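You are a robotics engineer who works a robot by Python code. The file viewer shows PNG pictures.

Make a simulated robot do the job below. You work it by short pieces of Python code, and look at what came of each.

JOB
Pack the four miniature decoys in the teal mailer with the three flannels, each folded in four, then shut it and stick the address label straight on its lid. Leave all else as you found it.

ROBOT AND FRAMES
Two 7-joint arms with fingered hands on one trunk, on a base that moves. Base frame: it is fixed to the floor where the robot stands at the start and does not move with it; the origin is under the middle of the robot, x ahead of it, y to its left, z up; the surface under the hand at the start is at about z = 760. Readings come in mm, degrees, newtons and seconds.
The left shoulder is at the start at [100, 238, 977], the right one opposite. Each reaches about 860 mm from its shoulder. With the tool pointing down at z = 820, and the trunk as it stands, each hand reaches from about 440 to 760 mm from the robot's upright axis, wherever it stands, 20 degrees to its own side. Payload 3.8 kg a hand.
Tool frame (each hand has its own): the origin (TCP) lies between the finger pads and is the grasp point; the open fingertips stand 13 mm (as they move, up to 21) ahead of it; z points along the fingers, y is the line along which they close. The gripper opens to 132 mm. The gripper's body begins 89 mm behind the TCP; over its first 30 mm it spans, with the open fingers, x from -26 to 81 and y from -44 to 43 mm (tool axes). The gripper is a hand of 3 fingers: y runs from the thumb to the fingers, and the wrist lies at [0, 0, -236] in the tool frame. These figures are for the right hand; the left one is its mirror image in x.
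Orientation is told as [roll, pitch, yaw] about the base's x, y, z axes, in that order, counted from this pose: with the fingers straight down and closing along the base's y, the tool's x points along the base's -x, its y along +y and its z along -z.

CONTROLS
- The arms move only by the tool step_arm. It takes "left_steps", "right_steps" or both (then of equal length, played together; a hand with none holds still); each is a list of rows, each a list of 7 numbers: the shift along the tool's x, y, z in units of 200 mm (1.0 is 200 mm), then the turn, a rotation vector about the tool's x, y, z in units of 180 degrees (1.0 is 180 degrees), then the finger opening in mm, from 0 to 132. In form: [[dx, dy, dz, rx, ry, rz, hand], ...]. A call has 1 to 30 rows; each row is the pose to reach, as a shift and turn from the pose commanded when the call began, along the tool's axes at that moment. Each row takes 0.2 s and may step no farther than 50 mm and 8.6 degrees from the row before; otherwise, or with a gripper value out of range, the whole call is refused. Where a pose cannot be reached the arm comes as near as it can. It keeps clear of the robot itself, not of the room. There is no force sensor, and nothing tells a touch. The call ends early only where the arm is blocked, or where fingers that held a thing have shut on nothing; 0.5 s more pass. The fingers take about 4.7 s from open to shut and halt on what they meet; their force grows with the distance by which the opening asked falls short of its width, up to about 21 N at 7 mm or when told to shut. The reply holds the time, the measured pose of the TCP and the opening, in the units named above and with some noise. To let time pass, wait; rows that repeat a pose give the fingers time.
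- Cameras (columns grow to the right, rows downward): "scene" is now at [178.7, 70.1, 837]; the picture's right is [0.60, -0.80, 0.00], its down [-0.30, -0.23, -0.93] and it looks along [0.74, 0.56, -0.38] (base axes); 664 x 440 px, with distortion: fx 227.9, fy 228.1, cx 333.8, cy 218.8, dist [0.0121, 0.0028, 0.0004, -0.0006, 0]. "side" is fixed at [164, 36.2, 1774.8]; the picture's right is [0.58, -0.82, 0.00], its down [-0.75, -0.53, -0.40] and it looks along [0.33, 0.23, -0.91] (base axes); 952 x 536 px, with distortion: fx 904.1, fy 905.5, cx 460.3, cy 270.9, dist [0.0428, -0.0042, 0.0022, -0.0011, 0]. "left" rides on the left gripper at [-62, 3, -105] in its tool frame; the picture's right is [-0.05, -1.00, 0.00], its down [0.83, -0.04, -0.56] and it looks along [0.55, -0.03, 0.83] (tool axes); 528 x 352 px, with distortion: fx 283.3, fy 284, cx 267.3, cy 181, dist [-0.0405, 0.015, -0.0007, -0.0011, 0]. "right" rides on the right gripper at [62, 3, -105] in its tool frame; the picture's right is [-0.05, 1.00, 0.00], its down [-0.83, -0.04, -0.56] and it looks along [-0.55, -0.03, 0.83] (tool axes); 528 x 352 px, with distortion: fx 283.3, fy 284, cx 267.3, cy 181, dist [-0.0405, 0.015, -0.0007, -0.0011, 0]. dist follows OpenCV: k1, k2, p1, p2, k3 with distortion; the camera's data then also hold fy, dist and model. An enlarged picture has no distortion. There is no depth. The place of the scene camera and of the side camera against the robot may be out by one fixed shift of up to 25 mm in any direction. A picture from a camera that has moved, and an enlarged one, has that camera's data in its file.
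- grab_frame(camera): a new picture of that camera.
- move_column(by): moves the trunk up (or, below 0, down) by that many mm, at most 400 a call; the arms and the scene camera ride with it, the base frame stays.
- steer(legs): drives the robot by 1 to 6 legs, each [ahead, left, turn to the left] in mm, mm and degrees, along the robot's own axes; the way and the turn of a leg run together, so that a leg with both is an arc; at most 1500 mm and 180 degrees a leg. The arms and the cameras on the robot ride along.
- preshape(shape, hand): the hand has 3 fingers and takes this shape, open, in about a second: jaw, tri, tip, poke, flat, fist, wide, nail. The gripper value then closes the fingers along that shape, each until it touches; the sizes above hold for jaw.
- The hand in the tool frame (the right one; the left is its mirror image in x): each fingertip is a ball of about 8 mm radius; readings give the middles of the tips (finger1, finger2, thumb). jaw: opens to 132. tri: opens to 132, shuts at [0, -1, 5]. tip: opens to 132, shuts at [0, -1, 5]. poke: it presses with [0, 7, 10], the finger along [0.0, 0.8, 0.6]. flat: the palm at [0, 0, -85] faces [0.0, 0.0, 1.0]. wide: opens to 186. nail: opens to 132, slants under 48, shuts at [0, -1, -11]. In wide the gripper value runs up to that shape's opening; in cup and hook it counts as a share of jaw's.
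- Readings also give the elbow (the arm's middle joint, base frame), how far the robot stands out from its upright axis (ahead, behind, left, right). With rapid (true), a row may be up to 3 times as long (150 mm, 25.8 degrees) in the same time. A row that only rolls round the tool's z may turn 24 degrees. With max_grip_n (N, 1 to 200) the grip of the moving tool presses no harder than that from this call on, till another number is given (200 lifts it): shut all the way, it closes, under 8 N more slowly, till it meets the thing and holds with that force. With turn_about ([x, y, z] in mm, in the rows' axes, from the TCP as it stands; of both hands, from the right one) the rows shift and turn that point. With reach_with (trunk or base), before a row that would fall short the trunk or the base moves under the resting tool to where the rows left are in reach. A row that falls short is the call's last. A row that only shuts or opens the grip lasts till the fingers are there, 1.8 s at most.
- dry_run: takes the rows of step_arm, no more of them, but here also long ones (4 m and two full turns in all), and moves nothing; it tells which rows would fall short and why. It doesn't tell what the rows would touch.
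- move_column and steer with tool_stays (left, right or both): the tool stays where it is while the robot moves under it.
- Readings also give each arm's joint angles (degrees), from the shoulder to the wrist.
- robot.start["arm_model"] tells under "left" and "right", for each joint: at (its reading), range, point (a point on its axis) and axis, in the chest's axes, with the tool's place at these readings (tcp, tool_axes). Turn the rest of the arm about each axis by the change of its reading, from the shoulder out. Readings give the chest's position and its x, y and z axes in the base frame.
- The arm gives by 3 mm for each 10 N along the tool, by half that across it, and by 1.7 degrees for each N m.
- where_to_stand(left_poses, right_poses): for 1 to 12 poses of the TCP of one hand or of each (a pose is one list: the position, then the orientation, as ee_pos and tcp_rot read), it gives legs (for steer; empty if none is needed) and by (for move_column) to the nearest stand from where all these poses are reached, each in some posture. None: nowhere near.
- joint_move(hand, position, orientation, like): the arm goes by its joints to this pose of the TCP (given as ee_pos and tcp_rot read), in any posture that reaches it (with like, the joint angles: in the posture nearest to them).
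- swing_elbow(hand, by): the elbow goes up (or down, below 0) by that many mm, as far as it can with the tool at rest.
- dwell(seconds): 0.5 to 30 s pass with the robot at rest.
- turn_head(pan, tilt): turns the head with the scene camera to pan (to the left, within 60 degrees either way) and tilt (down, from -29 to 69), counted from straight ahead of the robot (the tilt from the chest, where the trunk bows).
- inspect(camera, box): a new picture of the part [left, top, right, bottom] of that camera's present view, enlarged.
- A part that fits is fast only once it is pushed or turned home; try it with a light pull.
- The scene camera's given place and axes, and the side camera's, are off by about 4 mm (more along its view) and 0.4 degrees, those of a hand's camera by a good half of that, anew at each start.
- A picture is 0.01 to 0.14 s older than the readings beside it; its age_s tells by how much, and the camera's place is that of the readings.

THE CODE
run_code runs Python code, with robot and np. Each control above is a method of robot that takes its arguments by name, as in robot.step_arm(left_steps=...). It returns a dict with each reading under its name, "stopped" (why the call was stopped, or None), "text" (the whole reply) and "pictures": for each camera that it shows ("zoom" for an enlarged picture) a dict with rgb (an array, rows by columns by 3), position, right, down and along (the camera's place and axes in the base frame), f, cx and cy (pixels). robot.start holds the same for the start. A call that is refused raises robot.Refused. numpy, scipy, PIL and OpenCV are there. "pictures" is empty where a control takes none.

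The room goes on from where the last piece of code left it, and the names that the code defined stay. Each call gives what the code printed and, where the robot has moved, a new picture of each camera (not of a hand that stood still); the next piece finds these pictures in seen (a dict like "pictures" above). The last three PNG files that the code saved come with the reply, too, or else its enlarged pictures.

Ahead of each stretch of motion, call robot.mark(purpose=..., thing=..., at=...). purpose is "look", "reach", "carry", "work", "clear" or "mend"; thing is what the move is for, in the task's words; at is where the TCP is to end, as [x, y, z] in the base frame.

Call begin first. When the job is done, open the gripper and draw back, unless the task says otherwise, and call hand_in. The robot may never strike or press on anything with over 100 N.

Request:
begin()

```text
The code runs in /workdir/runs/start0.
t: 0.0
left_ee_pos: [325.4, 364.9, 990.6]
left_tcp_rot: [-0.1, -0.5, -0.3]
left_grip_width: 131.8
left_shape: jaw
left_fingertips: [[-12.3, 73.8, 4.8], [12.2, 74.3, 5.2], [-0.3, -75.0, 4.2]]
left_joint angles: [79.5, 135.2, -19.4, 120.7, -44.3, 97.4, -59.2]
left_elbow: [63.1, 499.0, 1165.1]
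right_ee_pos: [441.4, 31.5, 1002.8]
right_tcp_rot: [0.3, -0.4, -0.2]
right_grip_width: 131.8
right_shape: jaw
right_fingertips: [[12.1, 73.6, 5.2], [-12.5, 73.3, 3.9], [0.9, -75.4, 4.5]]
right_joint angles: [153.2, 41.9, -78.1, 87.4, 121.2, -99.4, -7.7]
right_elbow: [374.9, -253.9, 1173.1]
trunk travel left (down, up): [-282.0, 199.0]
robot x, y, heading: [0.4, 4.6, -0.1]
stands out: [480.0, 290.0, 580.0, 310.0]
chest position: [57.7, -0.3, 985.6]
chest axes: [[0.8336, 0.0, -0.5524], [0.0, 1.0, 0.0], [0.5524, 0.0, 0.8336]]
head pan, tilt: [36.8, 22.1]
at 0 s; pictures: scene, right, left, side
```

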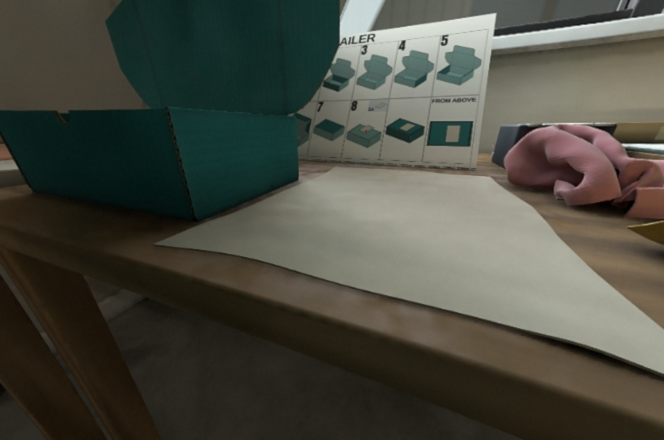

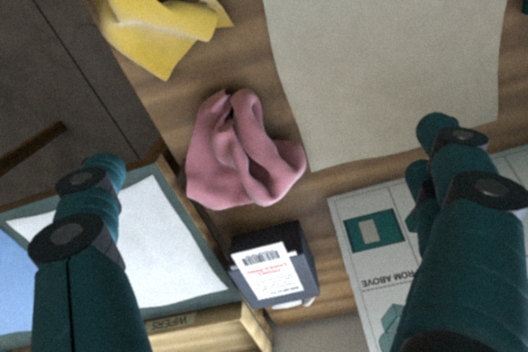

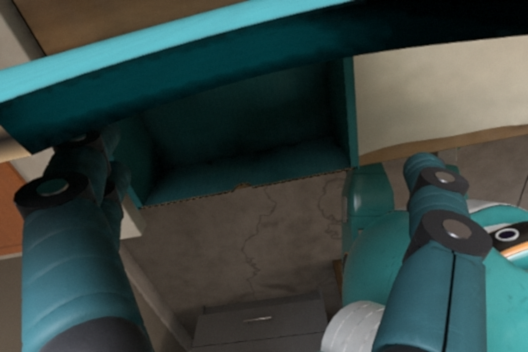

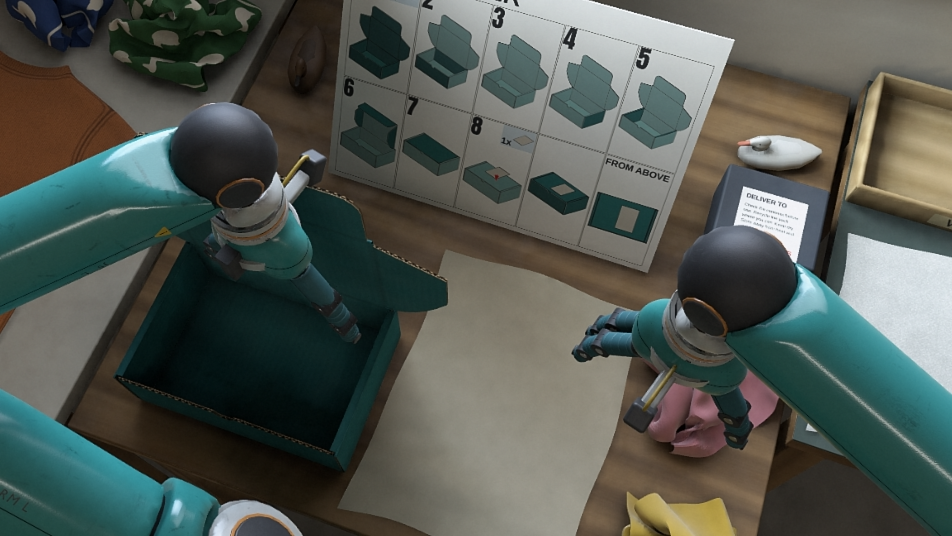

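```python
import pprint
print({k:(v if k not in('pictures','text','arm_model') else '...') for k,v in robot.start.items()})
pprint.pprint(robot.start['arm_model'])
for k,v in robot.start['pictures'].items():
    print(k,{a:(b if a!='rgb' else b.shape) for a,b in v.items()})
r=robot.inspect(camera='side',box=[320,0,750,280])
r=robot.inspect(camera='side',box=[660,60,952,330])
r=robot.inspect(camera='side',box=[0,0,360,220])
```

```text
{'stopped': None, 'text': '...', 't': 0.0, 'left_ee_pos': [325.4, 364.9, 990.6], 'left_tcp_rot': [-0.1, -0.5, -0.3], 'left_grip_width': 131.8, 'left_shape': 'jaw', 'left_fingertips': [[-12.3, 73.8, 4.8], [12.2, 74.3, 5.2], [-0.3, -75.0, 4.2]], 'left_joint angles': [79.5, 135.2, -19.4, 120.7, -44.3, 97.4, -59.2], 'left_elbow': [63.1, 499.0, 1165.1], 'right_ee_pos': [441.4, 31.5, 1002.8], 'right_tcp_rot': [0.3, -0.4, -0.2], 'right_grip_width': 131.8, 'right_shape': 'jaw', 'right_fingertips': [[12.1, 73.6, 5.2], [-12.5, 73.3, 3.9], [0.9, -75.4, 4.5]], 'right_joint angles': [153.2, 41.9, -78.1, 87.4, 121.2, -99.4, -7.7], 'right_elbow': [374.9, -253.9, 1173.1], 'trunk travel left (down, up)': [-282.0, 199.0], 'robot x, y, heading': [0.4, 4.6, -0.1], 'stands out': [480.0, 290.0, 580.0, 310.0], 'chest position': [57.7, -0.3, 985.6], 'chest axes': [[0.8336, 0.0, -0.5524], [0.0, 1.0, 0.0], [0.5524, 0.0, 0.8336]], 'head pan, tilt': [36.8, 22.1], 'pictures': '...', 'arm_model': '...'}
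{'left': {'at': [79.5, 135.18, -19.36, 120.71, -44.33, 97.41, -59.16],
          'axis': [[0.0, -0.9553, -0.2955],
                   [0.1822, -0.2906, 0.9394],
                   [0.4615, -0.8183, -0.3426],
                   [0.7587, 0.5642, -0.3256],
                   [-0.631, 0.5123, -0.5826],
                   [0.4296, 0.856, 0.2875],
                   [-0.5592, 0.0022, 0.829]],
          'point': [[20.0, 173.9, 0.0],
                    [40.1, 238.0, 15.9],
                    [-4.6, 317.1, 49.1],
                    [-95.1, 498.6, 152.5],
                    [-39.8, 468.9, 230.0],
                    [87.9, 365.3, 347.9],
                    [118.6, 365.1, 302.3]],
          'range': [[-66.0, 170.0],
                    [-23.0, 147.0],
                    [-147.0, 147.0],
                    [2.0, 144.0],
                    [-164.0, 164.0],
                    [-115.0, 115.0],
                    [-172.0, 172.0]],
          'slides': [False, False, False, False, False, False, False],
          'tcp': [220.0, 364.7, 152.0],
          'tool_axes': [[-0.829, 0.005, -0.5592],
                        [0.0054, 1.0, 0.001],
                        [0.5592, -0.0022, -0.829]]},
 'right': {'at': [153.25, 41.93, -78.05, 87.44, 121.23, -99.42, -7.66],
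           'axis': [[0.0, -0.9553, 0.2955],
                    [0.893, -0.133, -0.43],
                    [0.4088, -0.1602, 0.8985],
                    [-0.9126, -0.0724, 0.4023],
                    [0.0177, 0.9763, 0.2158],
                    [0.8224, -0.137, 0.5522],
                    [0.5581, 0.0056, -0.8298]],
           'point': [[20.0, -173.9, 0.0],
                     [29.2, -231.5, 36.9],
                     [68.7, -247.0, 123.8],
                     [161.0, -254.0, 331.7],
                     [174.7, -167.1, 378.6],
                     [178.3, 30.5, 422.3],
                     [209.0, 30.8, 376.7]],
           'range': [[-66.0, 170.0],
                     [-23.0, 147.0],
                     [-147.0, 147.0],
                     [2.0, 144.0],
                     [-164.0, 164.0],
                     [-115.0, 115.0],
                     [-172.0, 172.0]],
           'slides': [False, False, False, False, False, False, False],
           'tcp': [310.2, 31.8, 226.2],
           'tool_axes': [[-0.8298, 0.0037, -0.5581],
                         [0.0, 1.0, 0.0067],
                         [0.5581, 0.0056, -0.8298]]}}
scene {'position': array([178.7,  70.1, 837. ]), 'right': array([ 0.5994, -0.8004,  0.    ]), 'down': array([-0.3014, -0.2257, -0.9264]), 'along': array([ 0.7415,  0.5553, -0.3765]), 'f': 227.9, 'cx': 333.8, 'cy': 218.8, 'fy': 228.1, 'dist': array([ 0.0121,  0.0028,  0.0004, -0.0006,  0.    ]), 'model': 'radial', 'age_s': 0.015, 'rgb': (440, 664, 3)}
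right {'position': array([ 379. ,   35. , 1106.1]), 'right': array([0.0553, 0.9985, 0.0063]), 'down': array([ 0.8262, -0.0493,  0.5611]), 'along': array([ 0.5605, -0.0259, -0.8277]), 'f': 283.3, 'cx': 267.3, 'cy': 181.0, 'fy': 284.0, 'dist': array([-0.0405,  0.015 , -0.0007, -0.0011,  0.    ]), 'model': 'radial', 'age_s': 0.018, 'rgb': (352, 528, 3)}
left {'position': array([ 386.8,  367.5, 1095.1]), 'right': array([ 0.0472, -0.9989,  0.0025]), 'down': array([-0.8358, -0.0382,  0.5478]), 'along': array([-0.5471, -0.0279, -0.8366]), 'f': 283.3, 'cx': 267.3, 'cy': 181.0, 'fy': 284.0, 'dist': array([-0.0405,  0.015 , -0.0007, -0.0011,  0.    ]), 'model': 'radial', 'age_s': 0.03, 'rgb': (352, 528, 3)}
side {'position': array([ 164. ,   36.2, 1774.8]), 'right': array([ 0.5758, -0.8176,  0.    ]), 'down': array([-0.7478, -0.5266, -0.4043]), 'along': array([ 0.3306,  0.2328, -0.9146]), 'f': 904.1, 'cx': 460.3, 'cy': 270.9, 'fy': 905.5, 'dist': array([ 0.0428, -0.0042,  0.0022, -0.0011,  0.    ]), 'model': 'radial', 'age_s': 0.045, 'rgb': (536, 952, 3)}
at 0 s; pictures: 002_zoom.png, 003_zoom.png, 004_zoom.png
```

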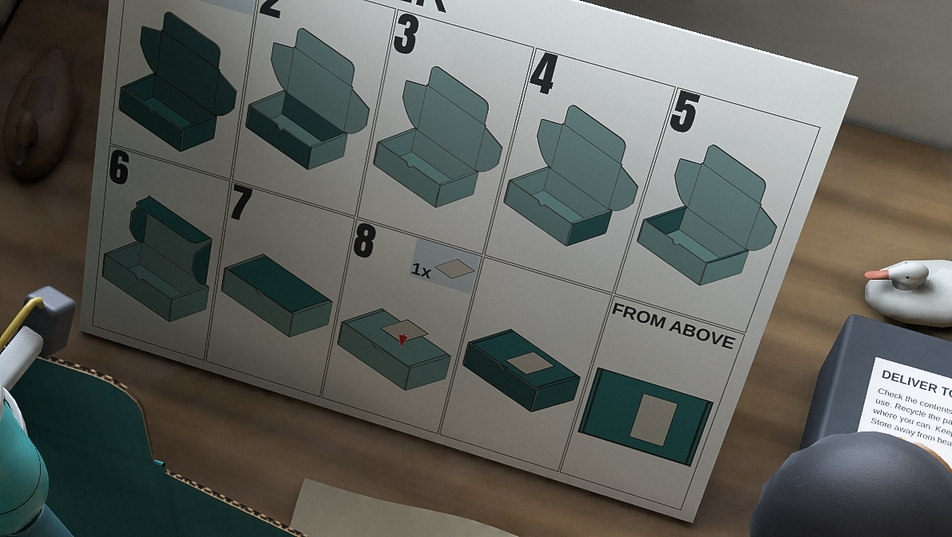

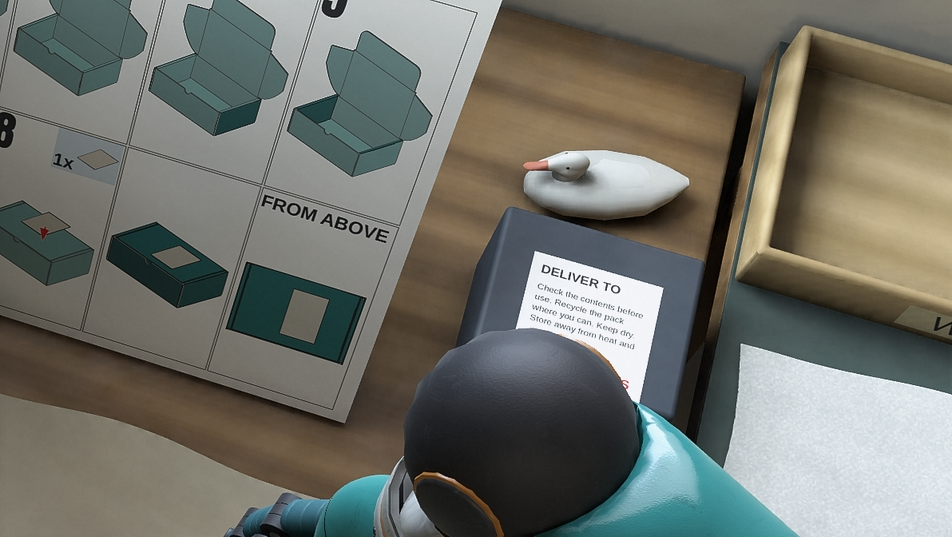

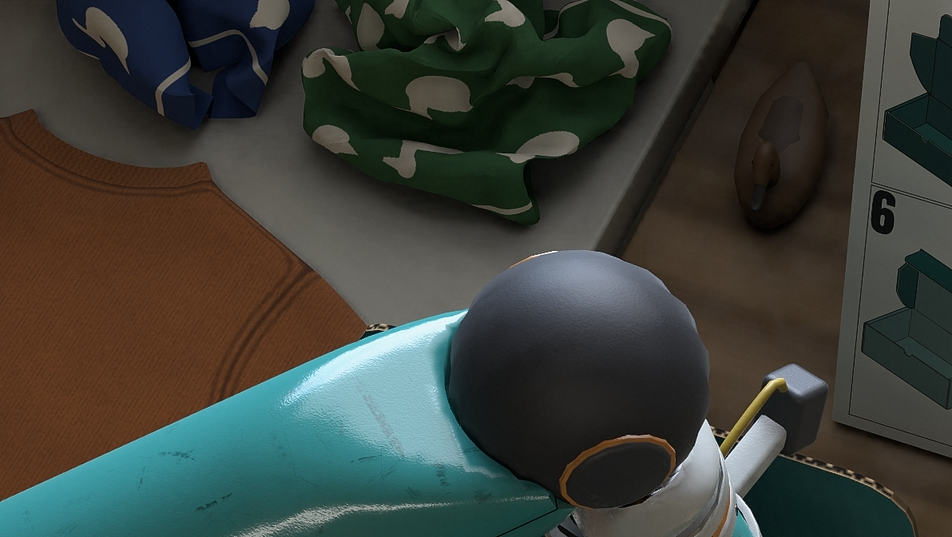

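```python
from PIL import Image
import cv2
def save(p,name,scale=1):
    im=Image.fromarray(p['rgb'] if isinstance(p,dict) else p)
    if scale!=1: im=im.resize((int(im.width*scale),int(im.height*scale)),Image.LANCZOS)
    im.save(name)
r=robot.inspect(camera='scene',box=[260,0,530,180])
r=robot.inspect(camera='scene',box=[464,60,664,260])
r=robot.inspect(camera='right',box=[140,180,400,352])
```

```text
at 0 s; pictures: 005_zoom.png, 006_zoom.png, 007_zoom.png
```

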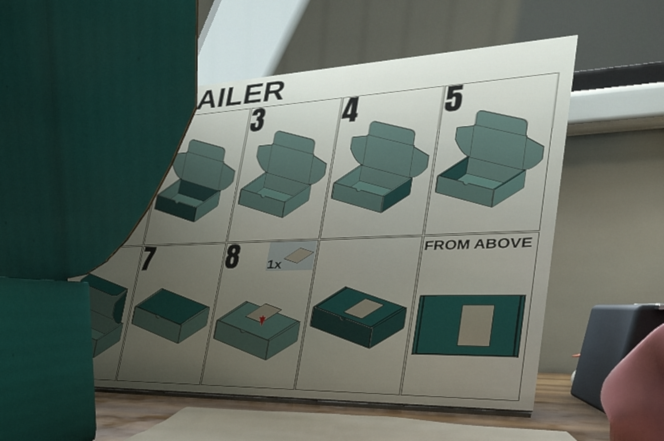

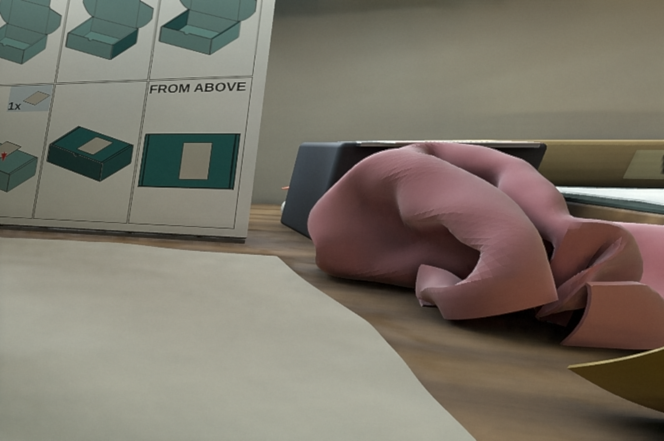

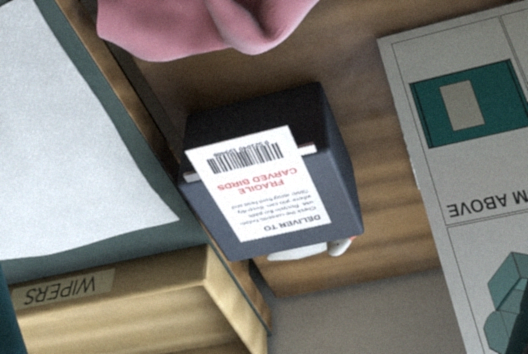

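```python
r=robot.inspect(camera='side',box=[80,160,500,500])
r=robot.inspect(camera='side',box=[560,300,952,536])
r=robot.inspect(camera='scene',box=[0,0,360,240])
```

```text
at 0 s; pictures: 008_zoom.png, 009_zoom.png, 010_zoom.png
```

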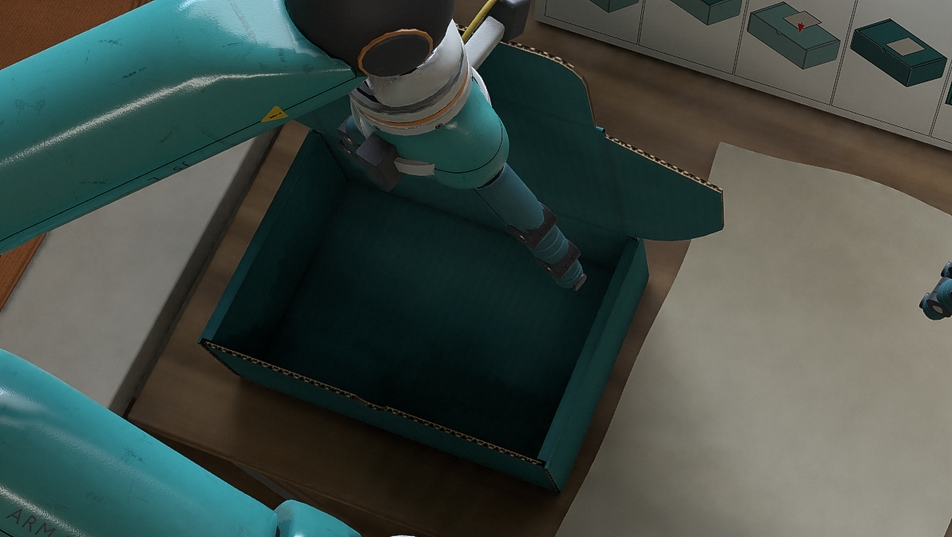

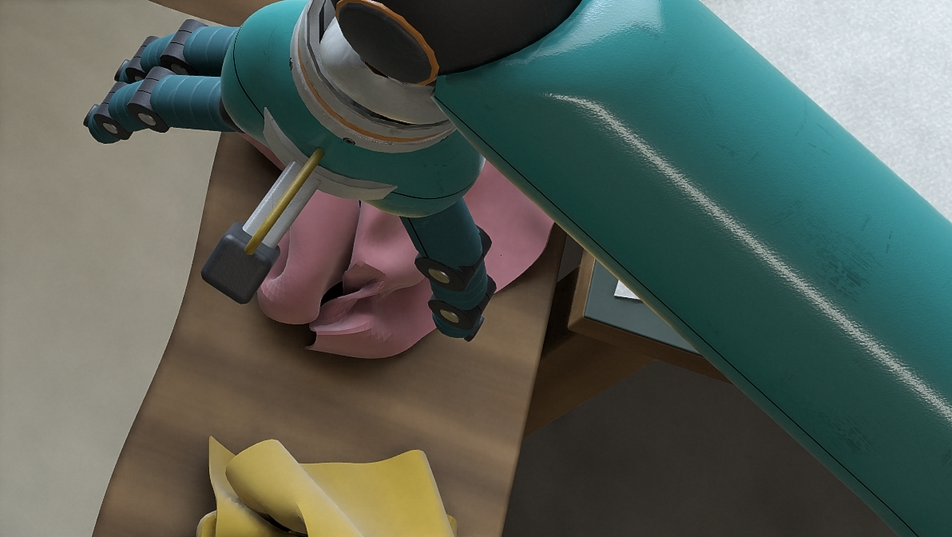

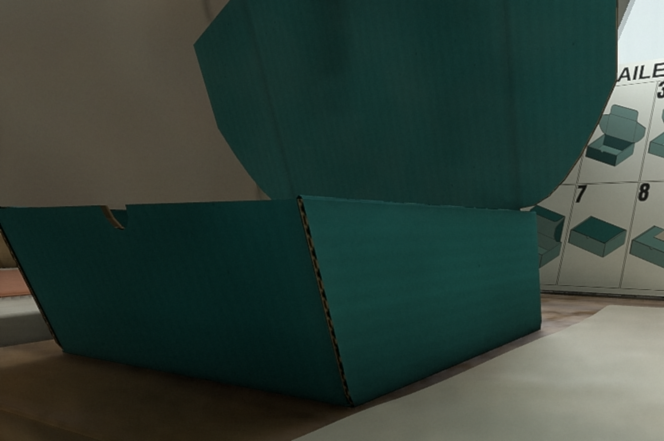

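```python
from scipy.spatial.transform import Rotation as Rot
from PIL import ImageDraw
def K_of(p): return np.array([[p['f'],0,p['cx']],[0,p.get('fy',p['f']),p['cy']],[0,0,1.]])
def D_of(p):
    d=p.get('dist',None)
    return np.zeros(5) if d is None else np.array(d,float)
def Rc(p): return np.array([p['right'],p['down'],p['along']],float)
def ray(p,uv):
    n=cv2.undistortPoints(np.array([[uv]],float),K_of(p),D_of(p))[0,0]
    d=Rc(p).T@np.array([n[0],n[1],1.]); return np.array(p['position'],float),d/np.linalg.norm(d)
def onz(p,uv,z=760):
    o,d=ray(p,uv); return o+d*(z-o[2])/d[2]
def proj(p,P):
    P=np.atleast_2d(np.array(P,float)); X=(P-p['position'])@Rc(p).T
    x=X[:,0]/X[:,2];y=X[:,1]/X[:,2];k=D_of(p);r2=x*x+y*y
    f=1+k[0]*r2+k[1]*r2*r2+k[4]*r2**3
    xd=x*f+2*k[2]*x*y+k[3]*(r2+2*x*x); yd=y*f+k[2]*(r2+2*y*y)+2*k[3]*x*y
    uv=np.c_[p['f']*xd+p['cx'],p.get('fy',p['f'])*yd+p['cy']]
    uv[X[:,2]<=0]=-1e4
    return uv
def tri(*obs):
    A=np.zeros((3,3));b=np.zeros(3);rs=[]
    for p,uv in obs:
        o,d=ray(p,uv);M=np.eye(3)-np.outer(d,d);A+=M;b+=M@o;rs.append((o,M))
    X=np.linalg.solve(A,b); return X,[round(float(np.linalg.norm(M@(X-o))),1) for o,M in rs]
def ortho(p,xr,yr,z=760,s=1.5,name=None,grid=50,gain=1.0):
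    # up = +x, left = +y
    H=int((xr[1]-xr[0])*s);W=int((yr[1]-yr[0])*s)
    xs=xr[1]-(np.arange(H)+.5)/s; ys=yr[1]-(np.arange(W)+.5)/s
    X,Y=np.meshgrid(xs,ys,indexing='ij')
    uv=proj(p,np.c_[X.ravel(),Y.ravel(),np.full(X.size,z)]).reshape(H,W,2).astype(np.float32)
    im=cv2.remap(p['rgb'],uv[...,0],uv[...,1],cv2.INTER_CUBIC)
    if gain!=1: im=(255*(im/255.)**(1/gain)).astype(np.uint8)
    I=Image.fromarray(im);d=ImageDraw.Draw(I,'RGBA')
    if grid:
        for x in range(int(np.ceil(xr[0]/grid))*grid,int(xr[1]),grid):
            v=(xr[1]-x)*s; d.line([(0,v),(W,v)],fill=(255,255,0,60)); d.text((2,v-11),str(x),fill=(255,255,0,255))
        for y in range(int(np.ceil(yr[0]/grid))*grid,int(yr[1]),grid):
            u=(yr[1]-y)*s; d.line([(u,0),(u,H)],fill=(255,255,0,60)); d.text((u+2,2),str(y),fill=(255,255,0,255))
    if name: I.save(name)
    return I
S0=robot.start['pictures']
ortho(S0['side'],(0,1000),(-400,800),s=1.0,name='o.png',gain=1.4)
print(tri((S0['side'],(339,507)),(S0['scene'],(156,244))))
print(tri((S0['side'],(445,250)),(S0['scene'],(335,167))))
print(tri((S0['side'],(344,470)),(S0['scene'],(197,220))))
print(tri((S0['side'],(336,456)),(S0['scene'],(168,107))))
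print(tri((S0['side'],(116,376)),(S0['scene'],(0,112))))
print(tri((S0['side'],(648,271)),(S0['scene'],(477,168)),(S0['right'],(327,198))))
print(tri((S0['side'],(734,39)),(S0['scene'],(496,13))))
```

```text
(array([219.26538403, 240.2313819 , 765.99406499]), [4.1, 4.1])
(array([538.22648843, 329.56417082, 764.13839842]), [5.5, 5.5])
(array([253.85730836, 261.12792619, 765.94753121]), [4.1, 4.1])
(array([252.57682914, 258.46740429, 848.19405556]), [4.2, 4.2])
(array([188.71303253, 500.73834865, 846.92587874]), [1.6, 1.6])
(array([653.13380903, 110.49343501, 767.19885782]), [7.6, 2.0, 7.3])
(array([ 801.03803316,  151.0691324 , 1030.50381613]), [4.2, 4.2])
at 0 s; pictures: o.png
```

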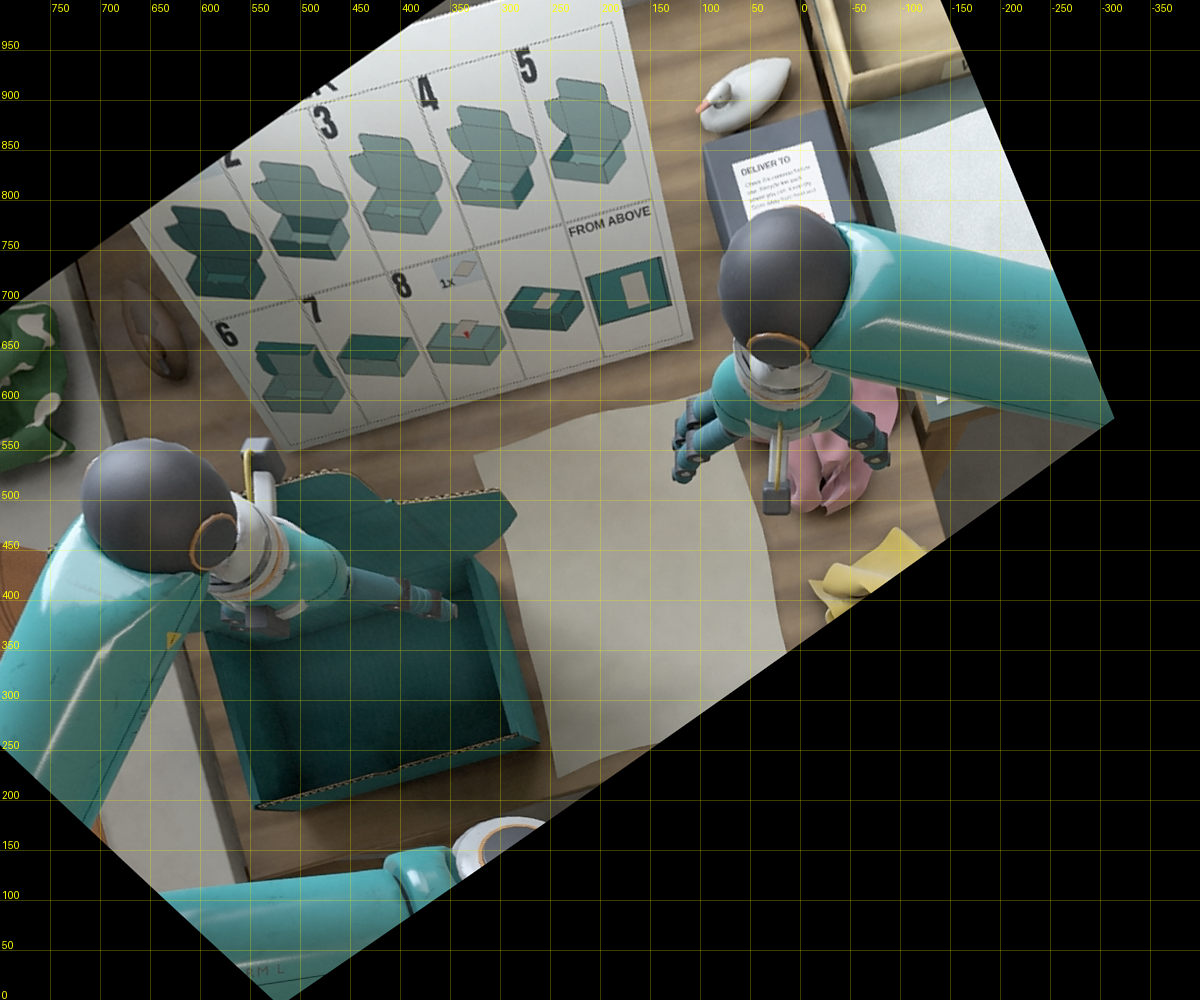

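```python
robot.mark(purpose='look',thing='flannels and decoys',at=[441,31,1003])
r=robot.turn_head(pan=-20,tilt=10)
print(r['text'])
```

```text
t: 1.7
left_ee_pos: [325.4, 364.9, 990.6]
left_tcp_rot: [-0.1, -0.5, -0.3]
left_grip_width: 131.8
left_shape: jaw
left_fingertips: [[-12.3, 73.8, 4.8], [12.2, 74.3, 5.2], [-0.3, -75.0, 4.2]]
left_joint angles: [79.5, 135.2, -19.4, 120.7, -44.3, 97.4, -59.2]
left_elbow: [63.1, 499.0, 1165.1]
right_ee_pos: [441.4, 31.5, 1002.8]
right_tcp_rot: [0.3, -0.4, -0.2]
right_grip_width: 131.8
right_shape: jaw
right_fingertips: [[12.1, 73.6, 5.2], [-12.5, 73.3, 3.9], [0.9, -75.4, 4.5]]
right_joint angles: [153.2, 41.9, -78.1, 87.4, 121.2, -99.4, -7.7]
right_elbow: [374.9, -253.9, 1173.1]
trunk travel left (down, up): [-282.0, 199.0]
robot x, y, heading: [0.4, 4.6, -0.1]
stands out: [480.0, 290.0, 580.0, 310.0]
chest position: [57.7, -0.3, 985.6]
chest axes: [[0.8336, 0.0, -0.5524], [0.0, 1.0, 0.0], [0.5524, 0.0, 0.8336]]
head pan, tilt: [-20.1, 10.0]
at 2 s; pictures: scene, side
```

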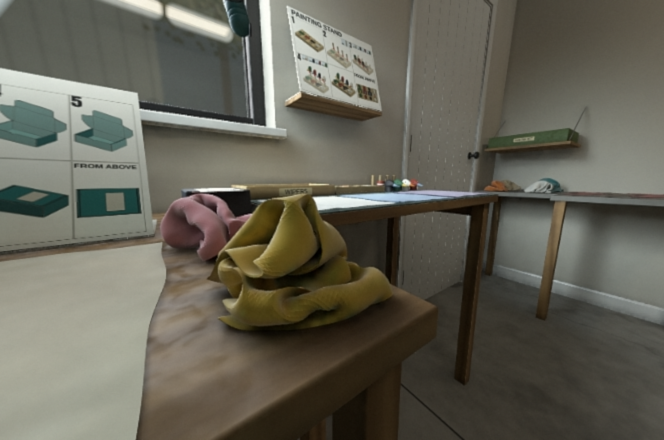

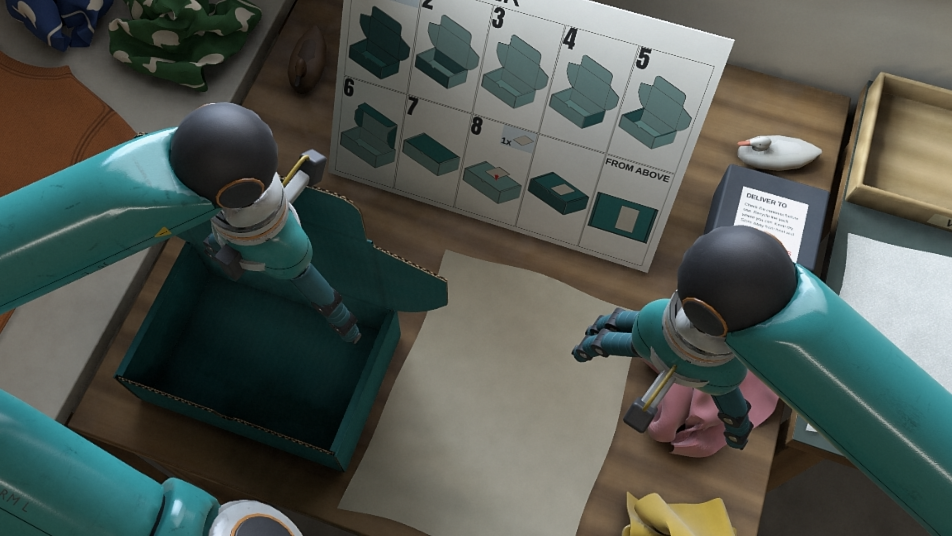

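```python
S1=dict(seen)
print({a:(b if a!='rgb' else b.shape) for a,b in S1['scene'].items()})
r=robot.inspect(camera='scene',box=[330,150,470,240])
r=robot.inspect(camera='scene',box=[460,110,620,220])
r=robot.inspect(camera='scene',box=[130,150,430,350])
```

```text
{'position': array([196.6, -40.8, 862. ]), 'right': array([-0.343 , -0.9393,  0.    ]), 'down': array([-0.1639,  0.0599, -0.9847]), 'along': array([ 0.9249, -0.3377, -0.1745]), 'f': 227.9, 'cx': 333.8, 'cy': 218.8, 'fy': 228.1, 'dist': array([ 0.0121,  0.0028,  0.0004, -0.0006,  0.    ]), 'model': 'radial', 'age_s': 0.036, 'rgb': (440, 664, 3)}
at 2 s; pictures: 013_zoom.png, 014_zoom.png, 015_zoom.png
```

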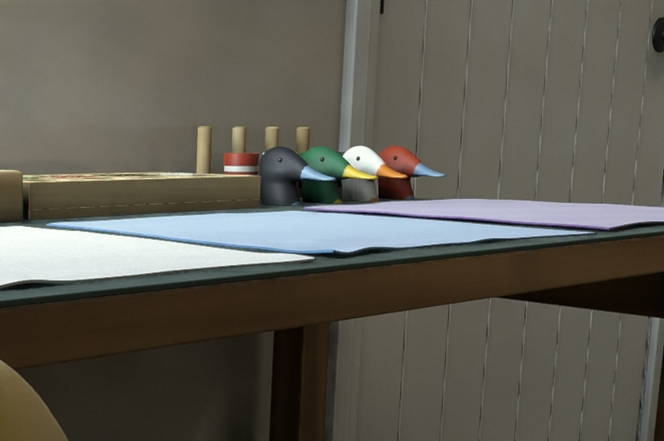

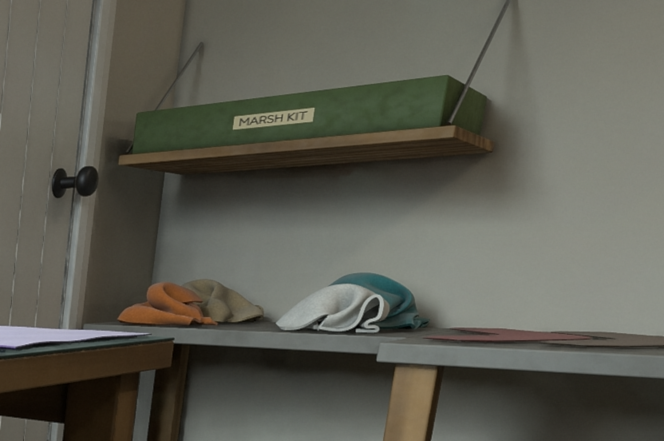

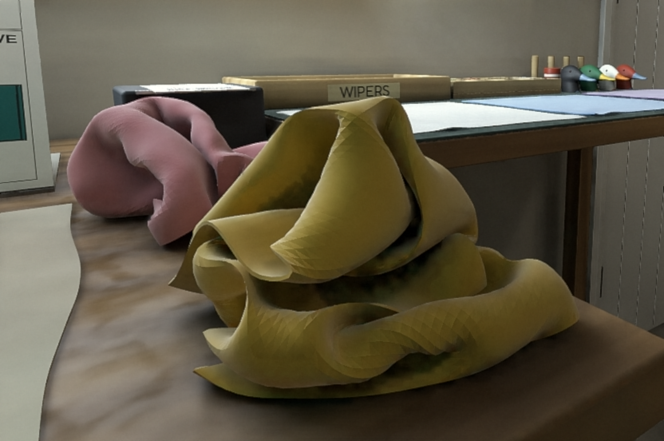

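```python
R0=np.array([[-1,0,0],[0,1,0],[0,0,-1.]])
def Rtool(rpy): return Rot.from_euler('xyz',rpy,degrees=True).as_matrix()@R0
def rpy_of(R): return Rot.from_matrix(R@R0.T).as_euler('xyz',degrees=True)
ST=dict(robot.start); ST.update({k:v for k,v in r.items() if k not in('pictures',)})
def pose(h,st=None):
    st=st or ST
    return np.array(st[h+'_ee_pos'],float),Rtool(st[h+'_tcp_rot'])
def tips(h,st=None):
    st=st or ST
    p,R=pose(h,st); return p+np.array(st[h+'_fingertips'])@R.T
def zoom(cam,box):
    r=robot.inspect(camera=cam,box=[int(b) for b in box]); return r['pictures']['zoom']
def mark_pts(p,P,name,rad=None,gain=1.3):
    im=(255*(p['rgb']/255.)**(1/gain)).astype(np.uint8)
    I=Image.fromarray(im);d=ImageDraw.Draw(I)
    for X,uv in zip(np.atleast_2d(P),proj(p,P)):
        rr=3 if rad is None else rad*p['f']/np.dot(X-p['position'],p['along'])
        d.ellipse([uv[0]-rr,uv[1]-rr,uv[0]+rr,uv[1]+rr],outline=(255,0,0))
    I.save(name)
print(r.keys())
z=zoom('side',[550,280,790,470]); print({a:(b if a!='rgb' else b.shape) for a,b in z.items()})
mark_pts(z,tips('right'),'a.png',8)
z=zoom('side',[190,220,390,360])
mark_pts(z,tips('left'),'b.png',8)
mark_pts(S1['scene'],tips('right'),'c.png',8)
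```

```text
dict_keys(['stopped', 'text', '2.21 times; it has an f, cx and cy of its own', 'pictures'])
{'position': array([ 164. ,   36.2, 1774.8]), 'right': array([ 0.5758, -0.8176,  0.    ]), 'down': array([-0.7478, -0.5266, -0.4043]), 'along': array([ 0.3306,  0.2328, -0.9146]), 'f': 2564.6, 'cx': -116.5, 'cy': -25.1, 'age_s': 0.032, 'rgb': (537, 952, 3)}
at 2 s; pictures: a.png, b.png, c.png
```

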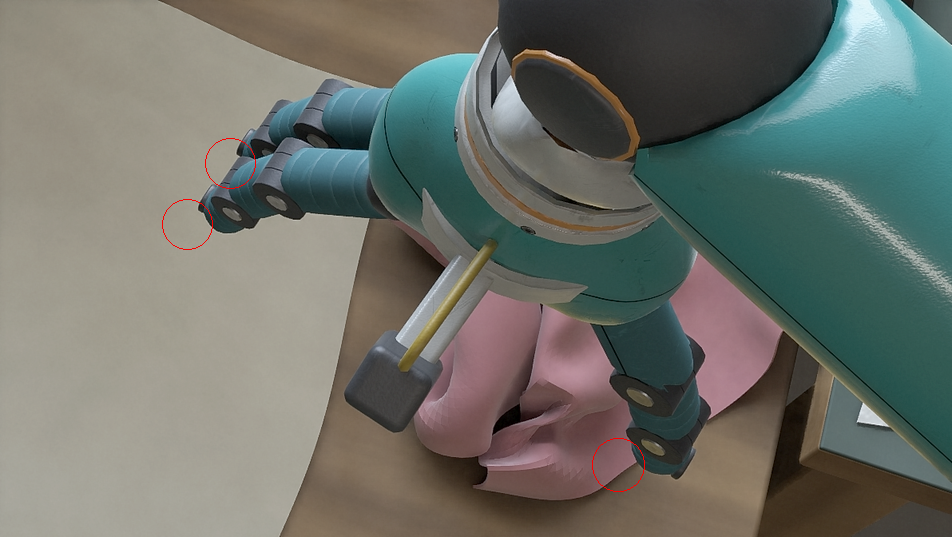

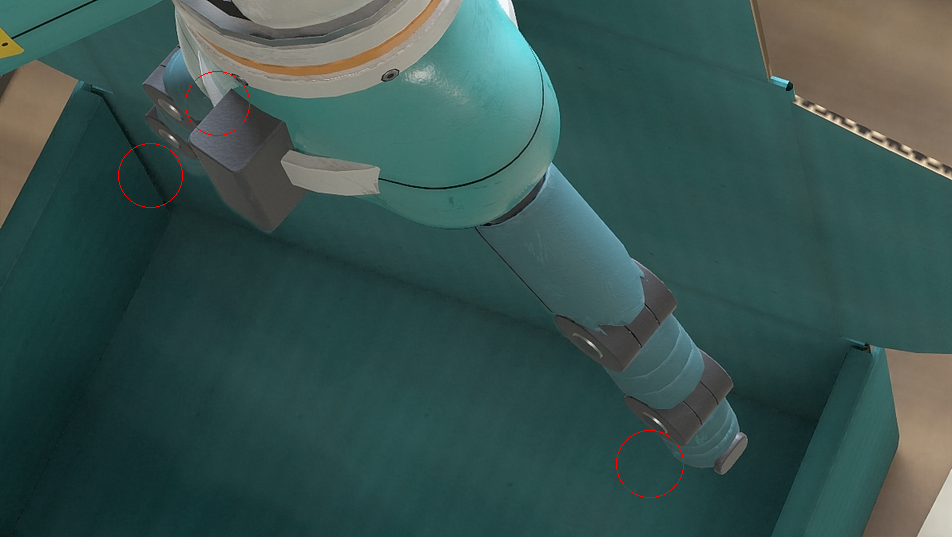

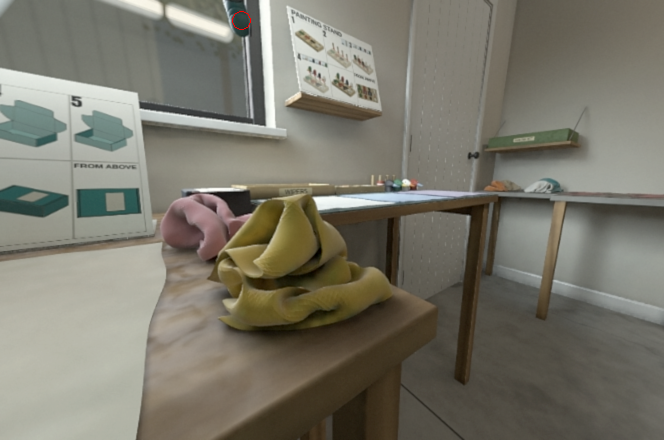

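```python
from scipy.optimize import least_squares
AM=robot.start['arm_model']
def chest(st=None):
    st=st or ST
    return np.array(st['chest position'],float),np.array(st['chest axes'],float).T
def rodr(a,t):
    K=np.array([[0,-a[2],a[1]],[a[2],0,-a[0]],[-a[1],a[0],0]]); return np.eye(3)+np.sin(t)*K+(1-np.cos(t))*K@K
_AM={h:(np.array(AM[h]['at']),np.array([np.array(a)/np.linalg.norm(a) for a in AM[h]['axis']]),np.array(AM[h]['point']),np.array(AM[h]['tcp']),np.array(AM[h]['tool_axes']).T,np.array(AM[h]['range'])) for h in AM}
def fk(h,q,ch=None,full=False):
    at,ax,pt,tcp,TA,rg=_AM[h]; cp,cR=ch or chest()
    R=cR.copy();t=cp.copy();P=[];A=[]
    for i in range(7):
        P.append(R@pt[i]+t);A.append(R@ax[i])
        Ri=rodr(ax[i],np.radians(q[i]-at[i])); t=t+R@(pt[i]-Ri@pt[i]); R=R@Ri
    if full: return R@tcp+t,R@TA,np.array(P),np.array(A)
    return R@tcp+t,R@TA
def ik(h,p,R,q0,ch=None,it=60,marg=3):
    rg=_AM[h][5]; q=np.array(q0,float); lo=rg[:,0]+marg;hi=rg[:,1]-marg
    for k in range(it):
        pp,RR,P,A=fk(h,q,ch,True)
        e=np.r_[p-pp,200*Rot.from_matrix(R@RR.T).as_rotvec()]
        if np.linalg.norm(e)<.3: break
        J=np.vstack([np.cross(A,pp-P).T,200*A.T])
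        free=np.ones(7,bool)
        for _ in range(4):
            Jf=J*free; dq=Jf.T@np.linalg.solve(Jf@Jf.T+100*np.eye(6),e)
            bad=((q<=lo+1e-6)&(dq<0))|((q>=hi-1e-6)&(dq>0))
            if not (bad&free).any(): break
            free&=~bad
        dq=np.degrees(dq); m=np.abs(dq).max()
        if m>15: dq*=15/m
        q=np.clip(q+dq,lo,hi)
    return q,np.linalg.norm(e)
for h in('left','right'):
    p,R,P,A=fk(h,ST[h+'_joint angles'],full=True); print(p,rpy_of(R)); print(P.round(0))
TH=15.
def T2B(u,v,z): 
    c,s=np.cos(np.radians(TH)),np.sin(np.radians(TH)); return np.array([c*u-s*v,s*u+c*v,z])
def B2T(P):
    P=np.array(P,float);c,s=np.cos(np.radians(TH)),np.sin(np.radians(TH)); return np.stack([c*P[...,0]+s*P[...,1],-s*P[...,0]+c*P[...,1],P[...,2]],-1)
s=S0['side']
for n,uv,z in [('beige FL',(339,507),762),('beige BL',(445,250),762),('tableFL',(68,426),760),('tableBR',(851,98),760),('white',(780,153),780),('brown',(307,62),780),('cardR',(648,271),762),('cardL',(328,173),762),('box FR top',(336,456),845),('box FL top',(116,376),845)]:
    print(n,onz(s,uv,z).round(0),B2T(onz(s,uv,z)).round(0))
for n,uv in[('beigeBR',(313,173)),('beigeBL',(497,141))]:
    print(n,B2T(onz(S0['right'],uv,762)).round(0))
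for n,uv in[('beige FL',(156,244)),('beigeBR',(491,177)),('beigeF',(663,374))]:
    print(n,B2T(onz(S0['scene'],uv,766)).round(0))
for n,uv in[('table corner',(437,307))]:
    print(n,B2T(onz(S1['scene'],uv,764)).round(0))
for uvs in ([(290,177),(290,-70),(600,177),(600,-70)],):
    L=[list(T2B(u,v,772))+[0,0,15] for u,v in uvs if v>0]; Rr=[list(T2B(u,v,772))+[0,0,15] for u,v in uvs if v<0]
    print(robot.where_to_stand(left_poses=L,right_poses=Rr)['text'])
```

```text
[324.9905755  364.42869737 990.72230679] [-0.15278518 -0.44286687 -0.28923314]
[[  74.  174.  975.]
 [ 100.  238.  977.]
 [  81.  317. 1029.]
 [  63.  498. 1165.]
 [ 152.  469. 1199.]
 [ 323.  365. 1227.]
 [ 324.  365. 1172.]]
[ 441.59753837   31.51407299 1002.24259344] [ 0.29284644 -0.36162295 -0.2243964 ]
[[  74. -174.  975.]
 [ 102. -232. 1000.]
 [ 183. -247. 1051.]
 [ 375. -254. 1173.]
 [ 413. -167. 1204.]
 [ 440.   30. 1239.]
 [ 440.   31. 1184.]]
beige FL [224. 240. 762.] [278. 174. 762.]
beige BL [542. 326. 762.] [608. 174. 762.]
tableFL [120. 547. 760.] [257. 497. 760.]
tableBR [1036.   14.  760.] [1004. -254.  760.]
white [892.  52. 780.] [ 875. -181.  780.]
brown [655. 632. 780.] [796. 441. 780.]
cardR [662. 106. 762.] [667. -69. 762.]
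cardL [545. 512. 762.] [659. 354. 762.]
box FR top [257. 258. 845.] [315. 183. 845.]
box FL top [190. 502. 845.] [314. 435. 845.]
beigeBR [605. -68. 762.]
beigeBL [635. 186. 762.]
beige FL [270. 177. 766.]
beigeBR [594. -70. 766.]
beigeF [274. -53. 766.]
table corner [ 266. -249.  764.]
legs: [[0.0, 75.0, 0.0], [0.0, 0.0, 15.0]]
by: -200.0
at 2 s; pictures: scene, side
```

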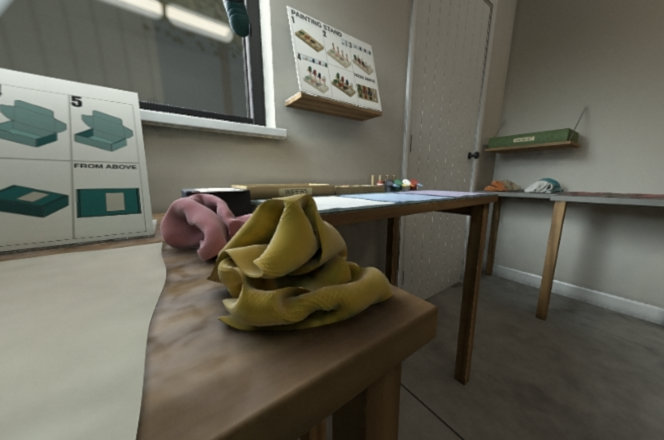

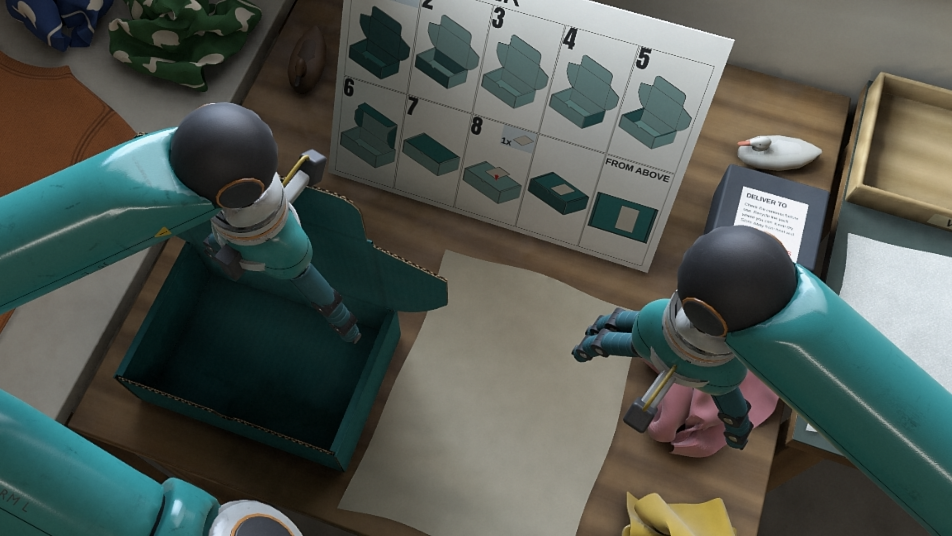

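```python
sc=S0['scene']
def tT(*o):
    X,e=tri(*o); return B2T(X).round(0),e
print('BR top',tT((s,(398,312)),(sc,(297,115))))
print('BR bot',tT((s,(401,334)),(sc,(299,180))))
print('FR bot',tT((s,(344,470)),(sc,(197,220))))
print('FR top',tT((s,(336,456)),(sc,(168,107))))
print('FL top',tT((s,(116,376)),(sc,(-1,112))))
print('wing tip',tT((s,(447,306)),(sc,(338,55))))
for uu in (480,490,500,510,520):
    out=[]
    for uv in [(447,280),(447,306),(366,240),(357,210),(335,195),(140,135)]:
        o,d=ray(s,uv); o=B2T(o); d=B2T(d); out.append((o+d*(uu-o[0])/d[0]).round(0))
    print(uu,out)
z=zoom('left',[0,0,528,352])
z=zoom('side',[280,160,480,340]); save((255*(z['rgb']/255.)**.65).astype(np.uint8),'a.png')
save((255*(S0['left']['rgb']/255.)**.6).astype(np.uint8),'b.png',2)
z=zoom('side',[90,90,250,260]); save((255*(z['rgb']/255.)**.65).astype(np.uint8),'c.png')
```

```text
BR top (array([480., 184., 850.]), [4.4, 4.4])
BR bot (array([484., 189., 763.]), [5.1, 5.1])
FR bot (array([313., 187., 766.]), [4.1, 4.1])
FR top (array([311., 184., 848.]), [4.2, 4.2])
FL top (array([312., 435., 847.]), [1.9, 1.9])
wing tip (array([483., 128., 911.]), [4.9, 4.9])
480 [array([480., 120., 991.]), array([480., 121., 924.]), array([ 480.,  200., 1021.]), array([ 480.,  202., 1079.]), array([ 480.,  221., 1094.]), array([ 480.,  410., 1085.])]
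490 [array([490., 125., 966.]), array([490., 126., 896.]), array([490., 207., 997.]), array([ 490.,  209., 1056.]), array([ 490.,  228., 1072.]), array([ 490.,  423., 1063.])]
500 [array([500., 129., 941.]), array([500., 130., 869.]), array([500., 213., 972.]), array([ 500.,  216., 1034.]), array([ 500.,  236., 1050.]), array([ 500.,  437., 1041.])]
510 [array([510., 133., 916.]), array([510., 134., 842.]), array([510., 220., 948.]), array([ 510.,  223., 1012.]), array([ 510.,  243., 1028.]), array([ 510.,  450., 1019.])]
520 [array([520., 137., 890.]), array([520., 138., 815.]), array([520., 227., 924.]), array([520., 229., 989.]), array([ 520.,  250., 1007.]), array([520., 463., 997.])]
at 2 s; pictures: a.png, b.png, c.png
```

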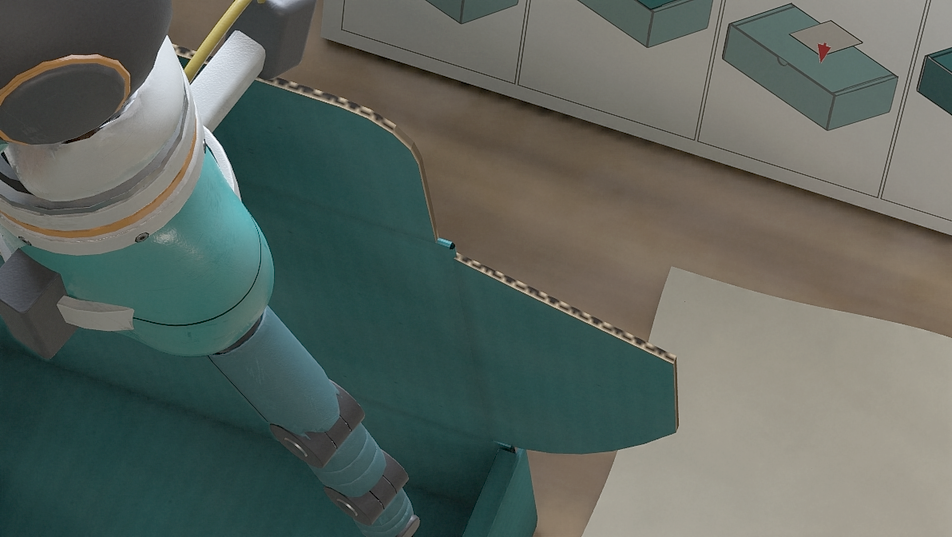

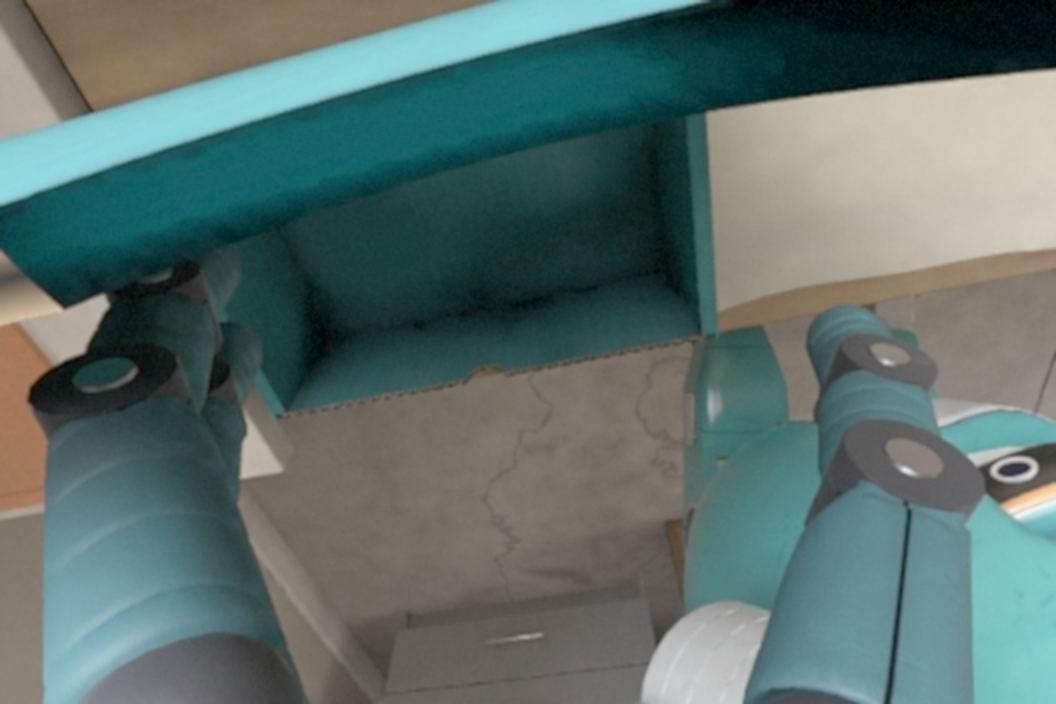

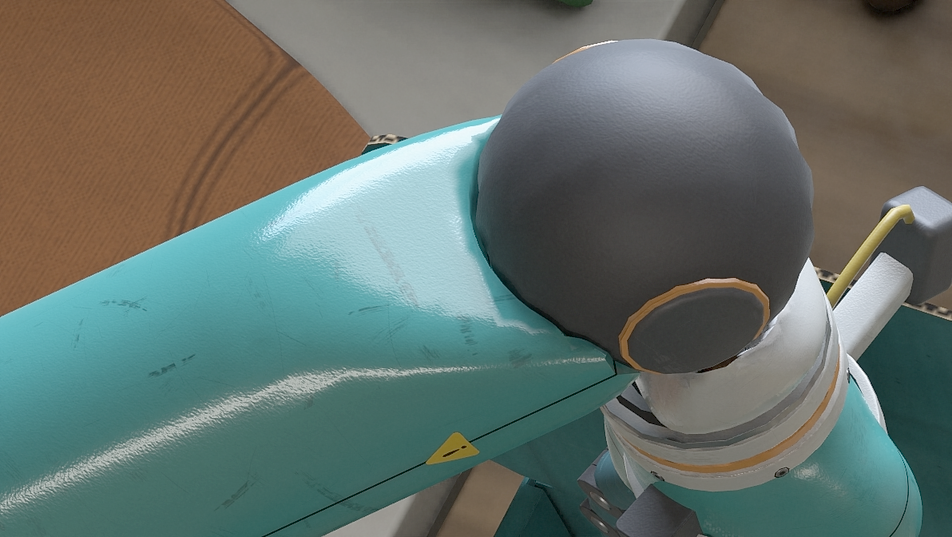

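```python
def upd(r):
    global ST
    ST.update({k:v for k,v in r.items() if k!='pictures'})
    return r
def brief(r=None):
    for h in('left','right'):
        print(h,'T',B2T(ST[h+'_ee_pos']).round(1),'rot',ST[h+'_tcp_rot'],'w',ST[h+'_grip_width'],ST[h+'_shape'],'q',ST[h+'_joint angles'],'elbT',B2T(ST[h+'_elbow']).round(0))
    print('t',ST['t'],'base',ST['robot x, y, heading'],'chest',ST['chest position'],ST['chest axes'][0],'stopped',ST['stopped'])
robot.mark(purpose='reach',thing='beige flannel',at=[441,31,1163])
r=upd(robot.move_column(by=160)); print(r['text'])
r=upd(robot.turn_head(pan=0,tilt=35)); brief()
```

```text
t: 4.2
left_ee_pos: [326.3, 365.0, 1148.6]
left_tcp_rot: [-0.3, -0.1, -0.3]
left_grip_width: 131.8
left_shape: jaw
left_fingertips: [[-12.3, 73.8, 4.8], [12.2, 74.3, 5.2], [-0.3, -75.0, 4.2]]
left_joint angles: [73.8, 102.8, -17.6, 115.8, -58.2, 115.0, -43.5]
left_elbow: [127.2, 540.0, 1243.9]
right_ee_pos: [442.8, 32.2, 1160.4]
right_tcp_rot: [0.4, -0.3, -0.3]
right_grip_width: 131.8
right_shape: jaw
right_fingertips: [[12.1, 73.6, 5.2], [-12.5, 73.3, 3.9], [0.9, -75.4, 4.5]]
right_joint angles: [120.9, 30.0, -53.3, 77.8, 102.0, -114.8, -9.7]
right_elbow: [365.9, -227.1, 1265.1]
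trunk travel left (down, up): [-442.0, 39.0]
robot x, y, heading: [0.5, 4.6, -0.1]
stands out: [480.0, 280.0, 610.0, 310.0]
chest position: [14.8, 0.2, 1146.7]
chest axes: [[0.9568, -0.0002, -0.2906], [0.0001, 1.0, -0.0002], [0.2906, 0.0002, 0.9568]]
head pan, tilt: [-20.1, 10.1]
left T [ 408.5  268.3 1150.4] rot [-0.3, -0.3, -0.3] w 131.8 jaw q [73.9, 102.7, -17.5, 115.7, -58.2, 115.2, -43.4] elbT [ 263.  489. 1244.]
right T [ 434.6  -83.7 1162.4] rot [0.4, -0.4, -0.4] w 131.8 jaw q [121.0, 30.1, -53.2, 77.8, 102.0, -114.9, -9.7] elbT [ 294. -314. 1266.]
t 5.5 base [0.4, 4.6, -0.1] chest [13.8, 0.0, 1146.5] [0.9572, 0.0, -0.2893] stopped None
at 5 s; pictures: scene, right, left, side
```

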